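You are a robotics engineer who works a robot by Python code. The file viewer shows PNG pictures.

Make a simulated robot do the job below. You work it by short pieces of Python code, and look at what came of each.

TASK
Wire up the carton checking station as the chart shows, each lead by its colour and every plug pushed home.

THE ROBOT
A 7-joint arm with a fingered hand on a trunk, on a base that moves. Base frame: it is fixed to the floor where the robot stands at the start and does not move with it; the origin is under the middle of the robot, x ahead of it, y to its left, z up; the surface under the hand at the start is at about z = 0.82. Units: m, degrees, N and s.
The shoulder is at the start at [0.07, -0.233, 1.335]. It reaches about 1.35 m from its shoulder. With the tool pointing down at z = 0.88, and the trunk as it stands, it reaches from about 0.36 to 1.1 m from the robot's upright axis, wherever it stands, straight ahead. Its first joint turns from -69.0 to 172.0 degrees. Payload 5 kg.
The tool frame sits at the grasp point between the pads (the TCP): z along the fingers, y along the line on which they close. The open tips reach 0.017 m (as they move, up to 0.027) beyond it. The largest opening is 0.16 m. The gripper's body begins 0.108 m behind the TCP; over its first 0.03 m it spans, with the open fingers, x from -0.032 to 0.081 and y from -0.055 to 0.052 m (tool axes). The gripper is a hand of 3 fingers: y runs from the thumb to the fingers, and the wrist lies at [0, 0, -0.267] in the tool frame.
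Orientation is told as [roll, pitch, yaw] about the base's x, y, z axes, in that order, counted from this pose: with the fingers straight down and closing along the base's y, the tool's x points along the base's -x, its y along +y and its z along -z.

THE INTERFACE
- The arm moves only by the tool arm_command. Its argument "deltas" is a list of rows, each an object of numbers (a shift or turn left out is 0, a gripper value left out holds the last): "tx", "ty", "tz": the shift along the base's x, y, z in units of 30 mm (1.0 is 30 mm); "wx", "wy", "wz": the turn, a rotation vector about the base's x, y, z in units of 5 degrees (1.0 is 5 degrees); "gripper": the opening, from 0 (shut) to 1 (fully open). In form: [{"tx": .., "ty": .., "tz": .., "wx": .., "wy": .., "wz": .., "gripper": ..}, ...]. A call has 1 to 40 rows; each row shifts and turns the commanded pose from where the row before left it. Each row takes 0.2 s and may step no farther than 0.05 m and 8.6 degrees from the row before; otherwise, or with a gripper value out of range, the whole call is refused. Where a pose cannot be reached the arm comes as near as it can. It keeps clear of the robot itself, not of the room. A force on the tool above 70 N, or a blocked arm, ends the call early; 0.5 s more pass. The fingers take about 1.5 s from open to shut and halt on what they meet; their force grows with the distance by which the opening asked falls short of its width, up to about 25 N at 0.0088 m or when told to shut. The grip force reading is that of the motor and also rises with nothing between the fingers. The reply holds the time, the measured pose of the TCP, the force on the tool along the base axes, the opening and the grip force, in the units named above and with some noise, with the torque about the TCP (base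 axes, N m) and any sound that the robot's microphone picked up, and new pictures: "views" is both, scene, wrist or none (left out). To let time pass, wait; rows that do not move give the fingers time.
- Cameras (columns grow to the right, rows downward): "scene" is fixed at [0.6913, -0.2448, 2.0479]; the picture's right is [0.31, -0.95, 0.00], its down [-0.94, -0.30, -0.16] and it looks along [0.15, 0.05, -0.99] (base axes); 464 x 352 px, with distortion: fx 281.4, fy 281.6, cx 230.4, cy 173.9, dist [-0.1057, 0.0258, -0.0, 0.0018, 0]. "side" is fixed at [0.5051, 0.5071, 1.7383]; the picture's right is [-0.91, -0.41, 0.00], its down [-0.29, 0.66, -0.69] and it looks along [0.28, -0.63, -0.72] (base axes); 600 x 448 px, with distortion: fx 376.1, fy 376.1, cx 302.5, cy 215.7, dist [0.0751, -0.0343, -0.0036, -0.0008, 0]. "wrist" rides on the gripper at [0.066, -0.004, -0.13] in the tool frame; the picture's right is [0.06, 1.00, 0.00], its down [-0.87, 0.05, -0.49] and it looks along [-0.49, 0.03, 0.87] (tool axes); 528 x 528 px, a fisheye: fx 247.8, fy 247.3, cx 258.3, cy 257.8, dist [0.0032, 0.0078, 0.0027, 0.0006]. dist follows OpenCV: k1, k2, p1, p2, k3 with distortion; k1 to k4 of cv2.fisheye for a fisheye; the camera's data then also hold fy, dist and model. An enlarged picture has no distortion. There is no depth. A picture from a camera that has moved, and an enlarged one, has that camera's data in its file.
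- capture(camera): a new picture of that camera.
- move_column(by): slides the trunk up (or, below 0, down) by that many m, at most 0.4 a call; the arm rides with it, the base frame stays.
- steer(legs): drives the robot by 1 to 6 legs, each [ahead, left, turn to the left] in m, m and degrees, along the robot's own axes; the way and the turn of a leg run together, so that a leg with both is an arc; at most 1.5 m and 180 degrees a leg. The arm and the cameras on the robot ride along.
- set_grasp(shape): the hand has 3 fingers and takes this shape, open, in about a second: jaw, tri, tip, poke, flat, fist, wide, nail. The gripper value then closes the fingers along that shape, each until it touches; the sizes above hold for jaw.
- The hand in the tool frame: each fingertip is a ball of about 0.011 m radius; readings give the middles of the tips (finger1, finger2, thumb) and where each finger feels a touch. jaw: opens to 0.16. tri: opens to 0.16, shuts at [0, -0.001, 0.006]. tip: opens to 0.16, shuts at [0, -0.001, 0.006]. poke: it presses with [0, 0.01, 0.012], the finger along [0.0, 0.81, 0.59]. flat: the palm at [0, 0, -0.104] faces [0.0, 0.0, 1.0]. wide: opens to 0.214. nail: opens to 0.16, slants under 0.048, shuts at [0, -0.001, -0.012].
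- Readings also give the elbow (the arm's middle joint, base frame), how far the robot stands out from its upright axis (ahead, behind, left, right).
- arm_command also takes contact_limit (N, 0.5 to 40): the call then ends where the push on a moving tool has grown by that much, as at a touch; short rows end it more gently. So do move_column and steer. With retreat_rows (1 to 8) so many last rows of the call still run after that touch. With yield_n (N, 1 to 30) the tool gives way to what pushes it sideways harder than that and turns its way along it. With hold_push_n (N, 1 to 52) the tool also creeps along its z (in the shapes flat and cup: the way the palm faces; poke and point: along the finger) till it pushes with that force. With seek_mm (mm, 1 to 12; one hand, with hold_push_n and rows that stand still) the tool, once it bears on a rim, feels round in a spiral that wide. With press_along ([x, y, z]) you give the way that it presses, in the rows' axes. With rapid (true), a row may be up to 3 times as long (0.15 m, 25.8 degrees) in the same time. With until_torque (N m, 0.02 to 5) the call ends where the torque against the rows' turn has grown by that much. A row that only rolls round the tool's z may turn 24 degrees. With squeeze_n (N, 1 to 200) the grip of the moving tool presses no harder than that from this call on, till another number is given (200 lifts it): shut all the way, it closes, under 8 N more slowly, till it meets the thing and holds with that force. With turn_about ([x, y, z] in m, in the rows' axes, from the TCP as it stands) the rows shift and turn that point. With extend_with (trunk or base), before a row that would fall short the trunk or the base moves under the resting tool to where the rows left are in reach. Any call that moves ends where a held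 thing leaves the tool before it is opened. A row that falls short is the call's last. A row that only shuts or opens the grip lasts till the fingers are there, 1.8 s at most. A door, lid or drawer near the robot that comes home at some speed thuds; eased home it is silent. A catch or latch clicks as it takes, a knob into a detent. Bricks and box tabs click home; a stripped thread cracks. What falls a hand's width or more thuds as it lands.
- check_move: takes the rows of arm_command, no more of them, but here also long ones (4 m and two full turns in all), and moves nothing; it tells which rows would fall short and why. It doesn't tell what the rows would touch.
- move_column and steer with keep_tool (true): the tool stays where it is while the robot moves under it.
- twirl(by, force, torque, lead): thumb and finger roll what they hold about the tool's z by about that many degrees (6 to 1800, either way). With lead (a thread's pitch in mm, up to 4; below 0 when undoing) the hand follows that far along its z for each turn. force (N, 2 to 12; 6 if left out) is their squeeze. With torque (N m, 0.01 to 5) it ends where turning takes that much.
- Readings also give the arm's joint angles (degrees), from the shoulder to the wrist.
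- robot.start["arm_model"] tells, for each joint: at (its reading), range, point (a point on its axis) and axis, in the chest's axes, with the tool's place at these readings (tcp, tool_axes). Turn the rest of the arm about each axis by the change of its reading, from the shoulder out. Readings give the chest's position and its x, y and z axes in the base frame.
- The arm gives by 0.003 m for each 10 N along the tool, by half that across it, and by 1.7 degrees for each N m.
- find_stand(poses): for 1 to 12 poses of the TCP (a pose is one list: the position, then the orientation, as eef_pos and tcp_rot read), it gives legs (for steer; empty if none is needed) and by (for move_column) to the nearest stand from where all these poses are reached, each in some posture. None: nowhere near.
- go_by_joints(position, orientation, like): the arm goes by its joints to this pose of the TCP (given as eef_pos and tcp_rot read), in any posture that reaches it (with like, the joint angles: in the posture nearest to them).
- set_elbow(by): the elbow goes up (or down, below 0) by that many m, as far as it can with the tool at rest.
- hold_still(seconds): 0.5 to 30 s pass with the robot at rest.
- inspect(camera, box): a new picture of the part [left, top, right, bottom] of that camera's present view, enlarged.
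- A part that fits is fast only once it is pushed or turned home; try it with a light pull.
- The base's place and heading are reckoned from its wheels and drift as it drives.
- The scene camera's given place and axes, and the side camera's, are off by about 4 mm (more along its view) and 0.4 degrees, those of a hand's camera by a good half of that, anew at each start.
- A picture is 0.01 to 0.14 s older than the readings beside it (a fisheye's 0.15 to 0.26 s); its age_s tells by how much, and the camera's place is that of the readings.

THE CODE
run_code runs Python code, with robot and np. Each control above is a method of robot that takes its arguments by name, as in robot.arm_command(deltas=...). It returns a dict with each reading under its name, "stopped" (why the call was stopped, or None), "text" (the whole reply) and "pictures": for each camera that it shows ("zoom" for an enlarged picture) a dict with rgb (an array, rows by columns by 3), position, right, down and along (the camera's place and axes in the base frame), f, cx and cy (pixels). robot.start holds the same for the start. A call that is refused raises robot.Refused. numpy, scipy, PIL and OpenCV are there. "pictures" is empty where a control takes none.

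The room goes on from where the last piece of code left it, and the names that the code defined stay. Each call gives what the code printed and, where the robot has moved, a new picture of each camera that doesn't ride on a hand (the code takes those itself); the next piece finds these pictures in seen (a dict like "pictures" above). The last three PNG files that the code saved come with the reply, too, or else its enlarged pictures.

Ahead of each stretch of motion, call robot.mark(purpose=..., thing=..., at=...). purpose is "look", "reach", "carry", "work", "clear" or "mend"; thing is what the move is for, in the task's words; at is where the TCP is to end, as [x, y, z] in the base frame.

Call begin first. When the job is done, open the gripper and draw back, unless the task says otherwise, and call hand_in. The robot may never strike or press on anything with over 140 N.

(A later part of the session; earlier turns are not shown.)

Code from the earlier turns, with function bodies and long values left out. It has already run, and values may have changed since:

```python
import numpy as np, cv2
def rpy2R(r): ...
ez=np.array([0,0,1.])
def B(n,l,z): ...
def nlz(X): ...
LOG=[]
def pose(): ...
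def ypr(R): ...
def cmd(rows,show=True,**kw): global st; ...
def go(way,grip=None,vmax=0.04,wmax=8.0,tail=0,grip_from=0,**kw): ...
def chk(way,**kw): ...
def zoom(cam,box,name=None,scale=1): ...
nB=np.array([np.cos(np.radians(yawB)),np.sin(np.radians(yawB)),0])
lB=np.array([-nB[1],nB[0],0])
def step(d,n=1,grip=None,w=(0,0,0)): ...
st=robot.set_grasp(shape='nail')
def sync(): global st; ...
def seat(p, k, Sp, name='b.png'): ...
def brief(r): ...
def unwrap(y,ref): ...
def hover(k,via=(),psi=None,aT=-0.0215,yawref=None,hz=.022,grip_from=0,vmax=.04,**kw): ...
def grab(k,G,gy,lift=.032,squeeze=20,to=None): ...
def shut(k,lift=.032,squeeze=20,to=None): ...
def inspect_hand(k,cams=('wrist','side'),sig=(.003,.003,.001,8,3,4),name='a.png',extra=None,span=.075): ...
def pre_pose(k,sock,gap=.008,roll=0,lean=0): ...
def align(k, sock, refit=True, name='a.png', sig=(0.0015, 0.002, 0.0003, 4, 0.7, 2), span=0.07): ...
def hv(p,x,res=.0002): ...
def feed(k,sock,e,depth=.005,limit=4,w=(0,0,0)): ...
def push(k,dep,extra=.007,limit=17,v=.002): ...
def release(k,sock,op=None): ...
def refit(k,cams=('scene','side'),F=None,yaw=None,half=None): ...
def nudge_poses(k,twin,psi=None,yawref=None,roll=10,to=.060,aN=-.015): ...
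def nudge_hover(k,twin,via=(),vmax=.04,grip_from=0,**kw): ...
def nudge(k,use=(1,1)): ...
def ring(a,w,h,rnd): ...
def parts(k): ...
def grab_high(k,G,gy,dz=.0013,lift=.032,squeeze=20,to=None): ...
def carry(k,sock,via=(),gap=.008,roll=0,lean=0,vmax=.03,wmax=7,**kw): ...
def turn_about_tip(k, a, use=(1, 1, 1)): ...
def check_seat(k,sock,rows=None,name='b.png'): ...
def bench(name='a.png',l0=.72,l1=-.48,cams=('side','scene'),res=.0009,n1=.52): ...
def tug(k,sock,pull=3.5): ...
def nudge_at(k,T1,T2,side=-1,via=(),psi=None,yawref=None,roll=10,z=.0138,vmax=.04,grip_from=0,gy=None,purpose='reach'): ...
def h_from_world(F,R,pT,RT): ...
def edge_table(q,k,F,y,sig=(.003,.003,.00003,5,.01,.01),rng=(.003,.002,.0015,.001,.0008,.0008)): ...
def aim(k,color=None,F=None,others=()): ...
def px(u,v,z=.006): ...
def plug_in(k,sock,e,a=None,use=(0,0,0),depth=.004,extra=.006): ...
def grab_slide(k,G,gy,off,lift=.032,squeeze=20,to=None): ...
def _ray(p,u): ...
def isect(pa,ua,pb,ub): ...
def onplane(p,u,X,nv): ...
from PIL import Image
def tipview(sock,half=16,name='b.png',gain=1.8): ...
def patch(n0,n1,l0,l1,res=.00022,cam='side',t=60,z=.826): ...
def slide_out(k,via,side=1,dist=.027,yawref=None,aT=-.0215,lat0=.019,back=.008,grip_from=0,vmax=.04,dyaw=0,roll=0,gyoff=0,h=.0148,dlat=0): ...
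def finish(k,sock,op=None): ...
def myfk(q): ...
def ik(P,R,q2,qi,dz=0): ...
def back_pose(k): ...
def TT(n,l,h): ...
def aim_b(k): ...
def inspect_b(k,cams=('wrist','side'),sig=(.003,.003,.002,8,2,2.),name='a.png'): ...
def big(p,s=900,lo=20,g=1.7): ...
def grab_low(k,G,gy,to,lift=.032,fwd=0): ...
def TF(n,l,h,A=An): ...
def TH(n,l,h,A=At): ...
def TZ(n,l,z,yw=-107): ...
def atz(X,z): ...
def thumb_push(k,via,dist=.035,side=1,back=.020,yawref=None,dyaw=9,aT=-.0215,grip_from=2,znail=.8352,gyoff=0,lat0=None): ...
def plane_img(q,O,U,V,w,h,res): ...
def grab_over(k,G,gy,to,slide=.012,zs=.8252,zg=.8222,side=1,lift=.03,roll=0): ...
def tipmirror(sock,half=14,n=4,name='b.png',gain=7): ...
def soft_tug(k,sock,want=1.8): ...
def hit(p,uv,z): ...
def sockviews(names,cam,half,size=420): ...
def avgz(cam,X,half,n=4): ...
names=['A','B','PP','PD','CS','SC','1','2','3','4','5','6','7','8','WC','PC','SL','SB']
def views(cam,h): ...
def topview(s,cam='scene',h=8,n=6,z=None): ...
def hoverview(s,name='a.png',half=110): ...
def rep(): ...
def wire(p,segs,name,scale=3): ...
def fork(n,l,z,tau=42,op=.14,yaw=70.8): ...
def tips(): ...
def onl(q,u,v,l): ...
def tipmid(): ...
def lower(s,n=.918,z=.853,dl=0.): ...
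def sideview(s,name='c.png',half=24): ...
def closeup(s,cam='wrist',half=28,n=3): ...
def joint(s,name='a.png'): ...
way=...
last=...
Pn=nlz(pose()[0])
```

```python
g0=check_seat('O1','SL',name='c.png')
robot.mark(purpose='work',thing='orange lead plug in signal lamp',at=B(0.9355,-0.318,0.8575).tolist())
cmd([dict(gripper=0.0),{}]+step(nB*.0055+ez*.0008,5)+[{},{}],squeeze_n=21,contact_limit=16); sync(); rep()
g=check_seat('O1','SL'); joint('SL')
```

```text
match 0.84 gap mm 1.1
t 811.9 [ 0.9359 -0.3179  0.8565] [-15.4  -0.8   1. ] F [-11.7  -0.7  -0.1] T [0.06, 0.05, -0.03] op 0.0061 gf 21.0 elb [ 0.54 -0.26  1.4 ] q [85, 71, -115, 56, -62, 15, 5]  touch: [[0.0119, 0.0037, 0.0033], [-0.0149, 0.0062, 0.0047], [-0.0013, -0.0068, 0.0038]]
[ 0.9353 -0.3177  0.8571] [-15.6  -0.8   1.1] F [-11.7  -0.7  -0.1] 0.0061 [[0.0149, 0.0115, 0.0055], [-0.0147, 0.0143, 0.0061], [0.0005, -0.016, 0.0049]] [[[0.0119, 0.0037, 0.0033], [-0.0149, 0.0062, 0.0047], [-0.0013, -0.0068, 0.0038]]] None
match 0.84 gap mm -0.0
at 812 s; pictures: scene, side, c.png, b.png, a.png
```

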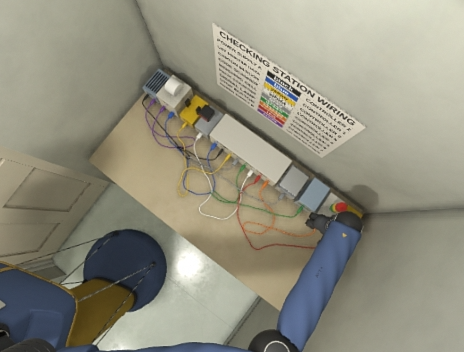

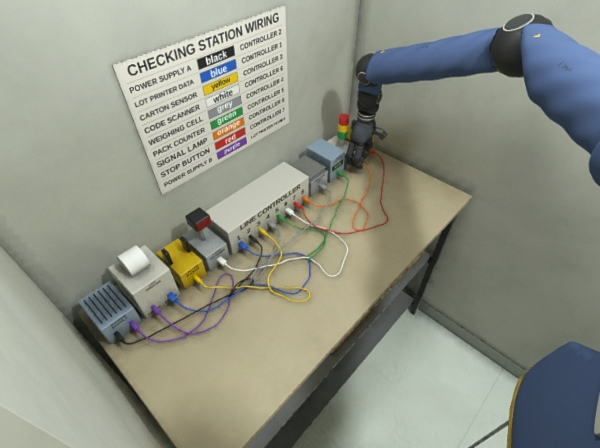

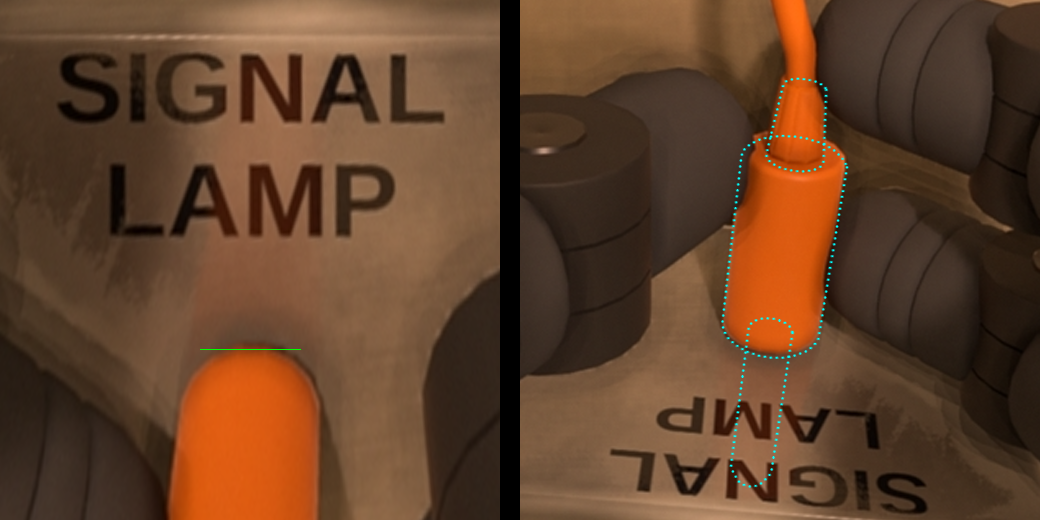

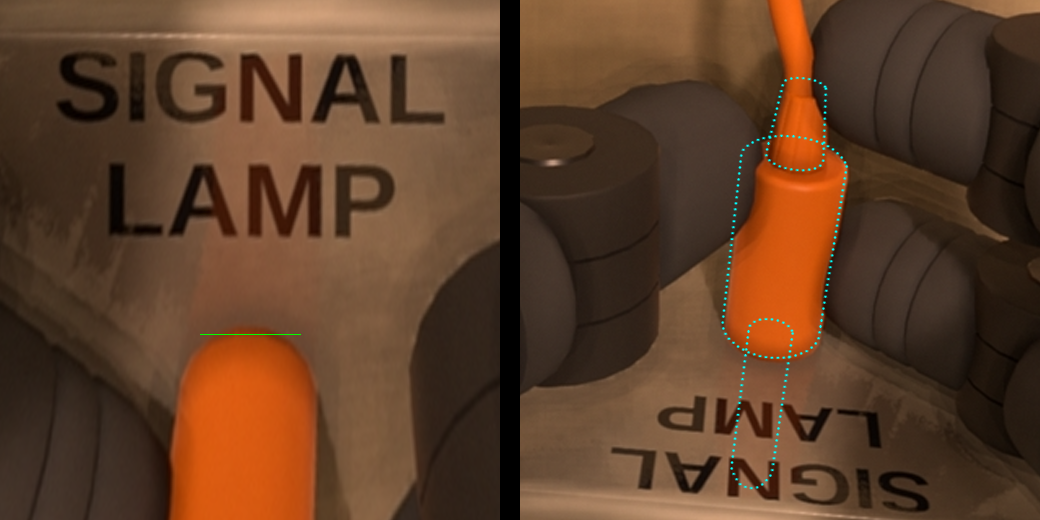

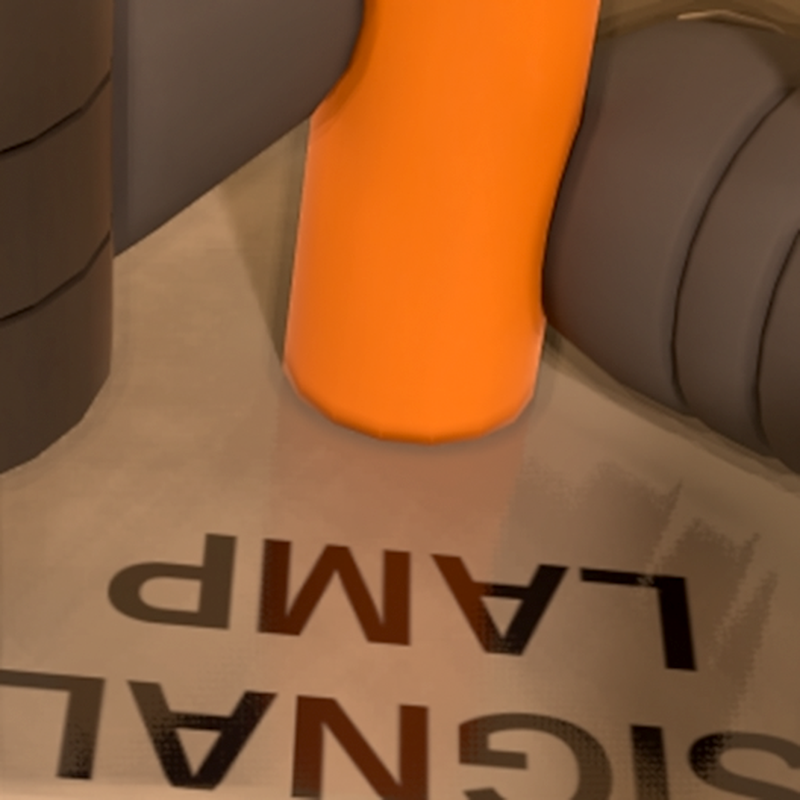

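```python
robot.mark(purpose='clear',thing='orange lead plug in signal lamp',at=B(0.74,-0.12,1.0).tolist())
cmd(step(-nB*.0025,2)+[{}]); cmd([dict(gripper=.019/.16)],squeeze_n=200); sync(); rep()
P,R=pose(); A=tuple(ypr(R))
way=[(P+ez*.026-nB*.001,A),(B(0.90,-0.295,0.925),A),(B(0.82,-0.21,0.975),(-17,0,0)),(B(0.74,-0.12,1.0),(-18,0,0))]
chk(way); go(way,grip=.16,grip_from=3,tail=4); sync(); rep(); print(nlz(np.array(st['elbow'])))
ims=[topview(s) for s in names]
Image.fromarray(np.vstack([np.hstack(ims[:5]),np.hstack(ims[5:10])])).save('a.png')
Image.fromarray(np.vstack([np.hstack(ims[10:14]),np.hstack(ims[14:18])])).save('b.png')
p=zoom('side',[60,40,480,354]); Image.fromarray(p['rgb']).resize((1400,1046),Image.LANCZOS).save('c.png')
```

```text
t 812.6 [ 0.9356 -0.3178  0.8565] [-15.4  -0.9   1.1] F [-5.5 -1.5 -0.5] T [0.0, 0.03, 0.0] op 0.0061 gf 20.8 elb [ 0.53 -0.26  1.4 ] q [85, 72, -115, 57, -62, 15, 5]  touch: [[0.0123, 0.0037, 0.0037], [-0.0144, 0.0063, 0.0047], [-0.0014, -0.0068, 0.0038]]
t 814.1 [ 0.9351 -0.3177  0.8554] [-15.5  -1.1   1.2] F [-0.1 -0.2 -0.2] T [-0.01, -0.02, -0.03] op 0.0197 gf 0.0 elb [ 0.53 -0.27  1.4 ] q [85, 72, -115, 57, -62, 15, 5] 
[ 0.9353 -0.3177  0.8562] [-15.5  -1.2   1.2] F [-0.1 -0.2 -0.2] 0.0197 [[0.0153, 0.0201, 0.0064], [-0.014, 0.0201, 0.0059], [0.0001, -0.0224, 0.0047]] [] None
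10 rows; every row is in reach
t 817.0 [ 0.7389 -0.119   1.0014] [-17.7   0.1   0. ] F [-0.1  0.1 -0. ] T [-0.03, -0.01, 0.0] op 0.1594 gf 0.0 elb [ 0.39 -0.36  1.43] q [93, 90, -102, 110, -82, -3, 38] 
[ 0.7387 -0.1188  1.0009] [-17.6   0.2  -0.1] F [-0.1  0.1 -0. ] 0.1594 [[0.0141, 0.0898, 0.0067], [-0.0152, 0.0916, 0.006], [0.0005, -0.0918, 0.0045]] [] None
[ 0.3898 -0.3551  1.4287]
at 817 s; pictures: scene, side, a.png, b.png, c.png
```

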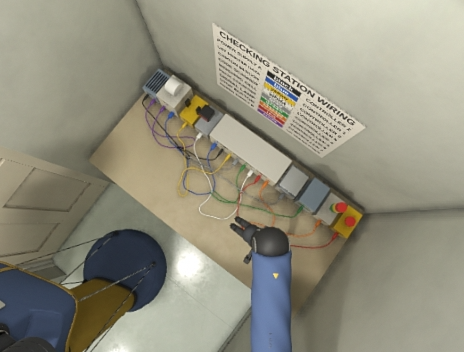

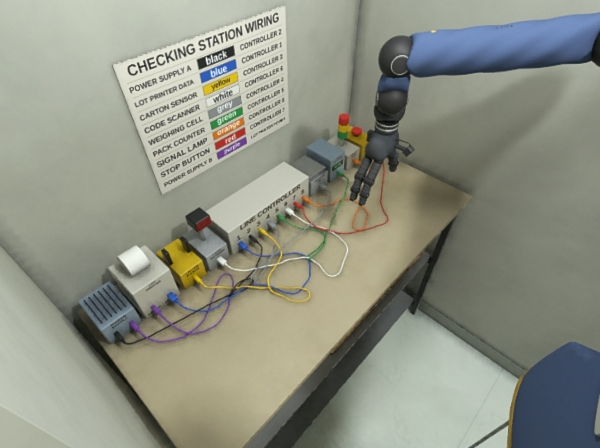

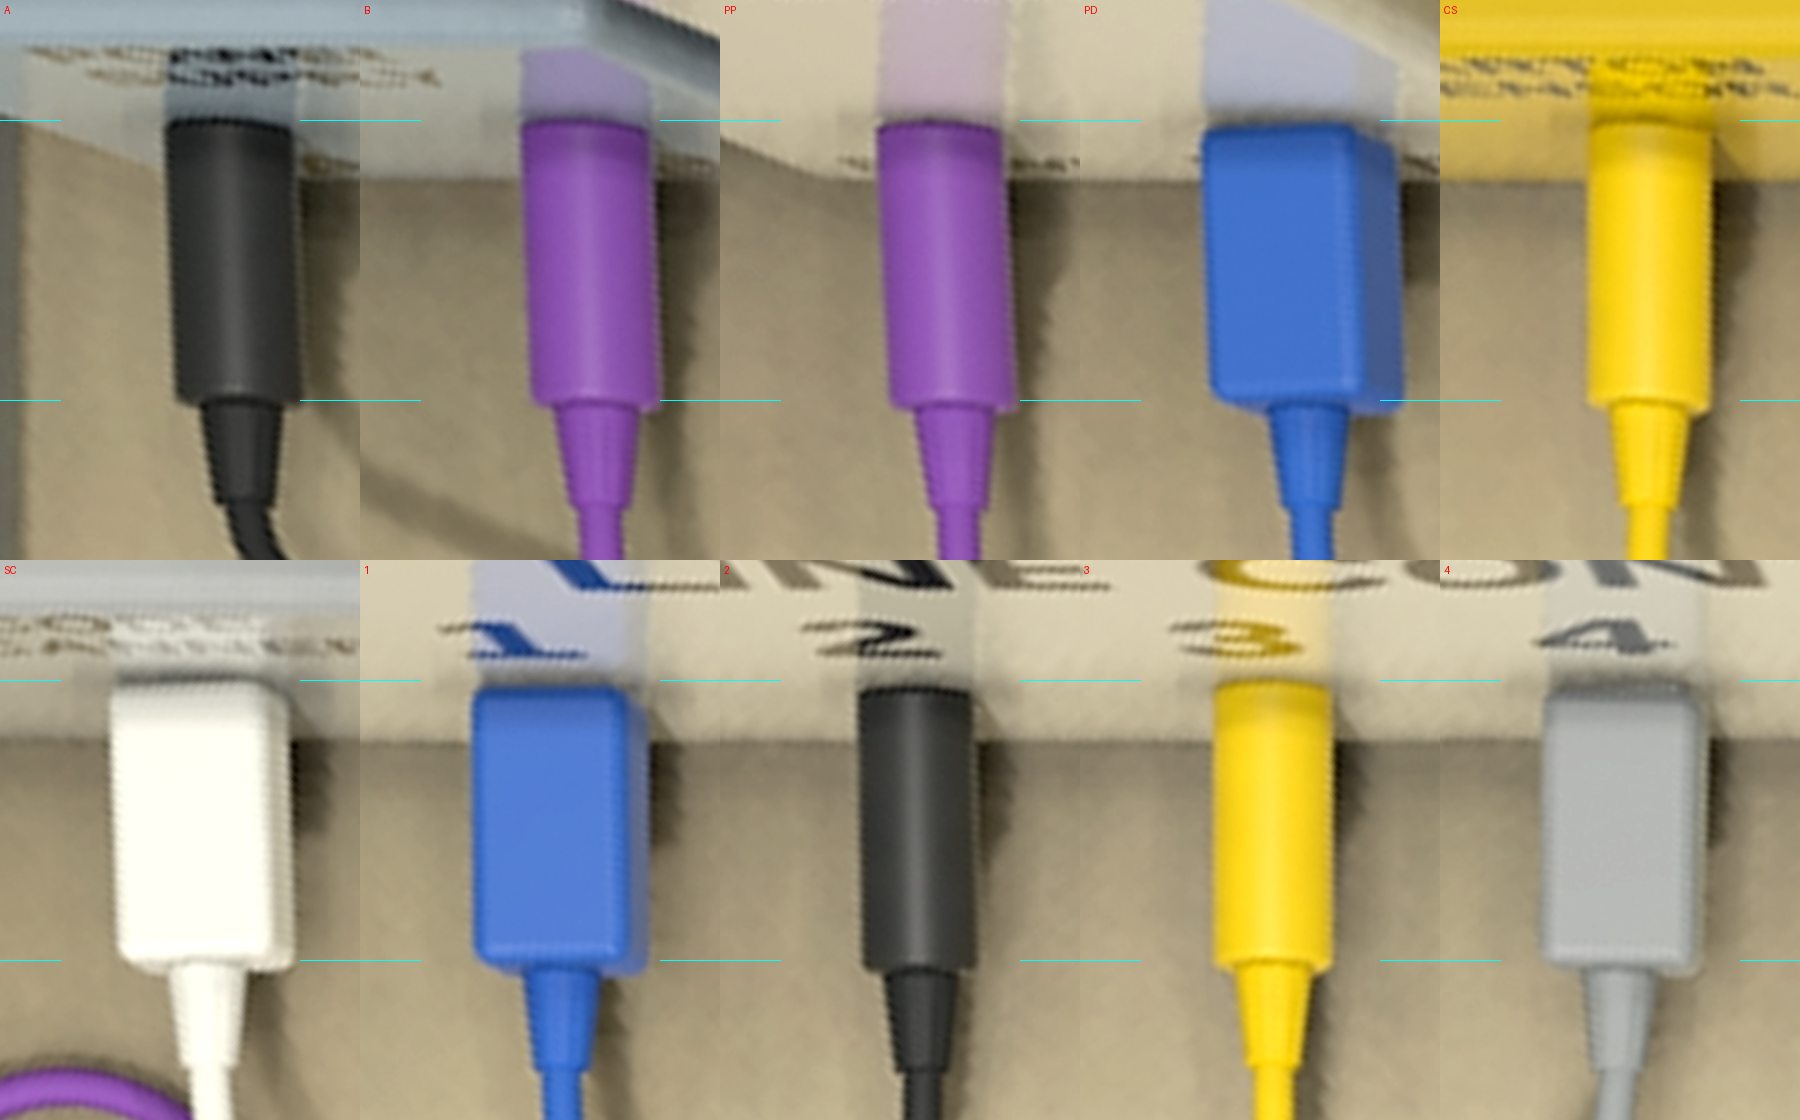

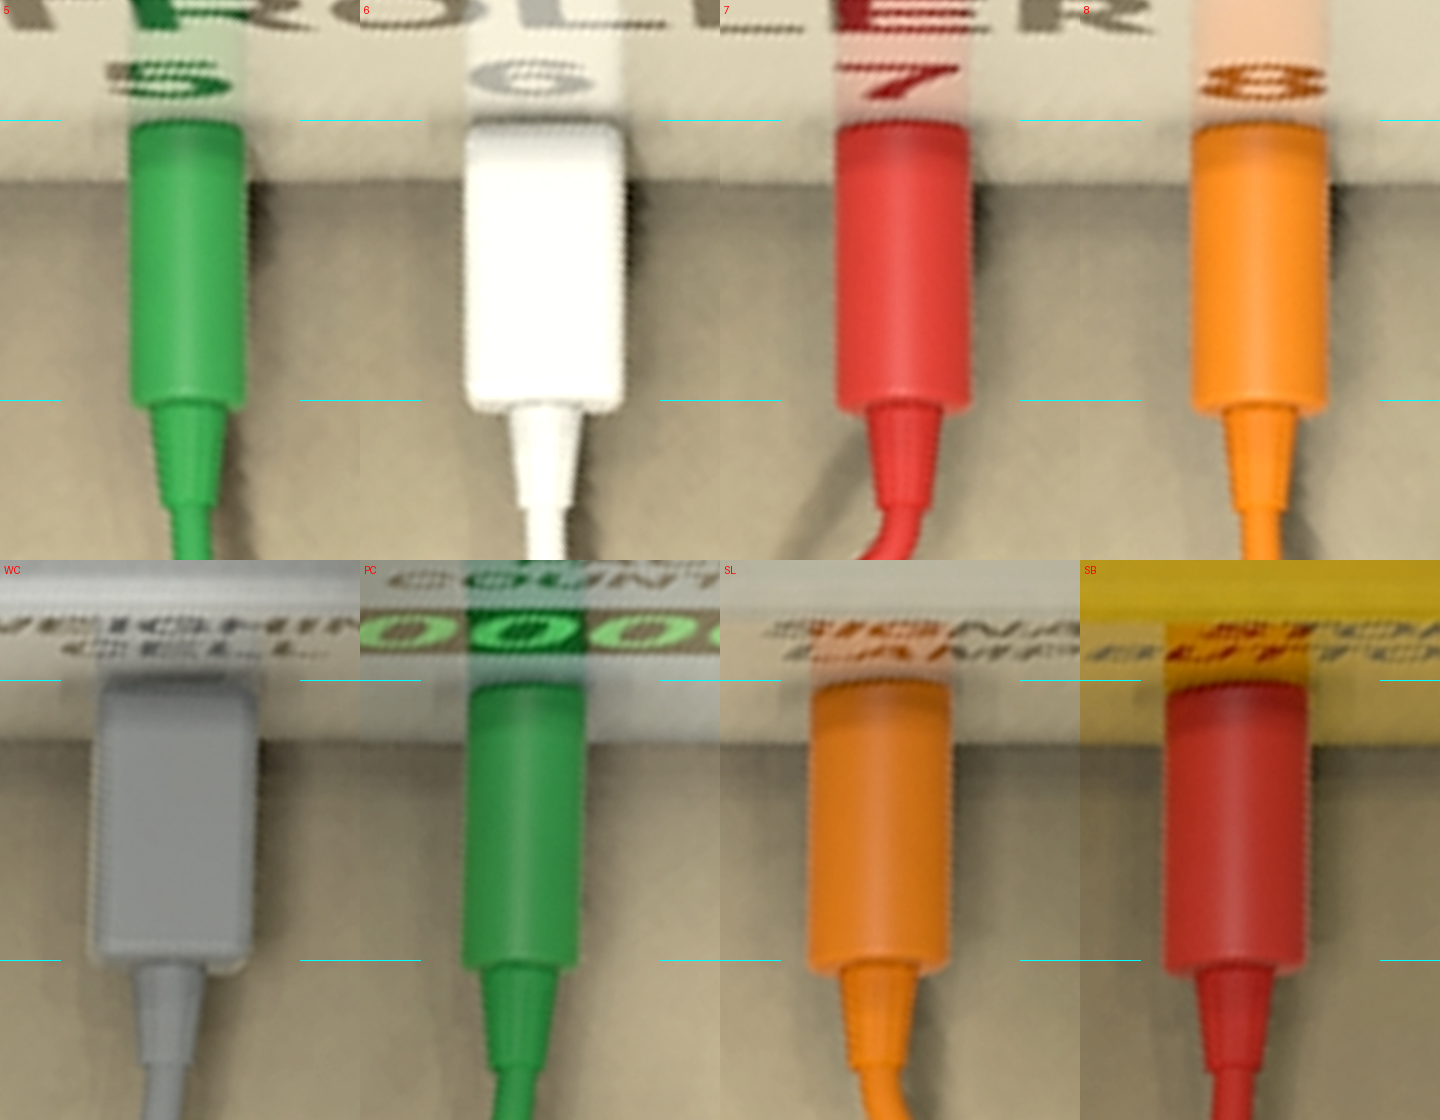

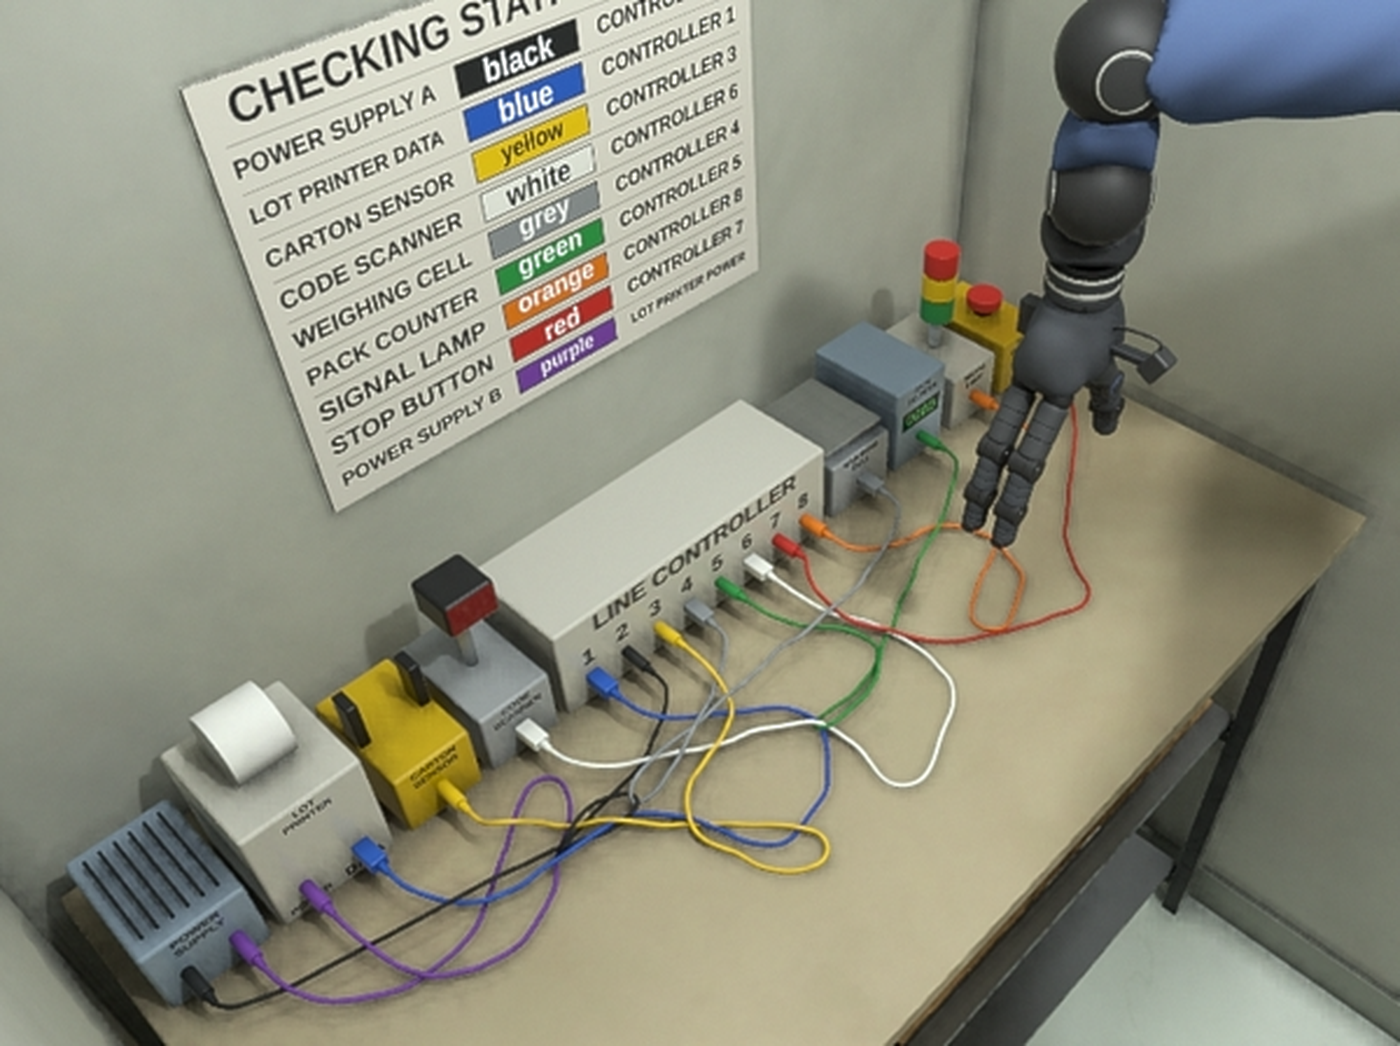

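Request:
hand_in()

```text
Handed in.
```

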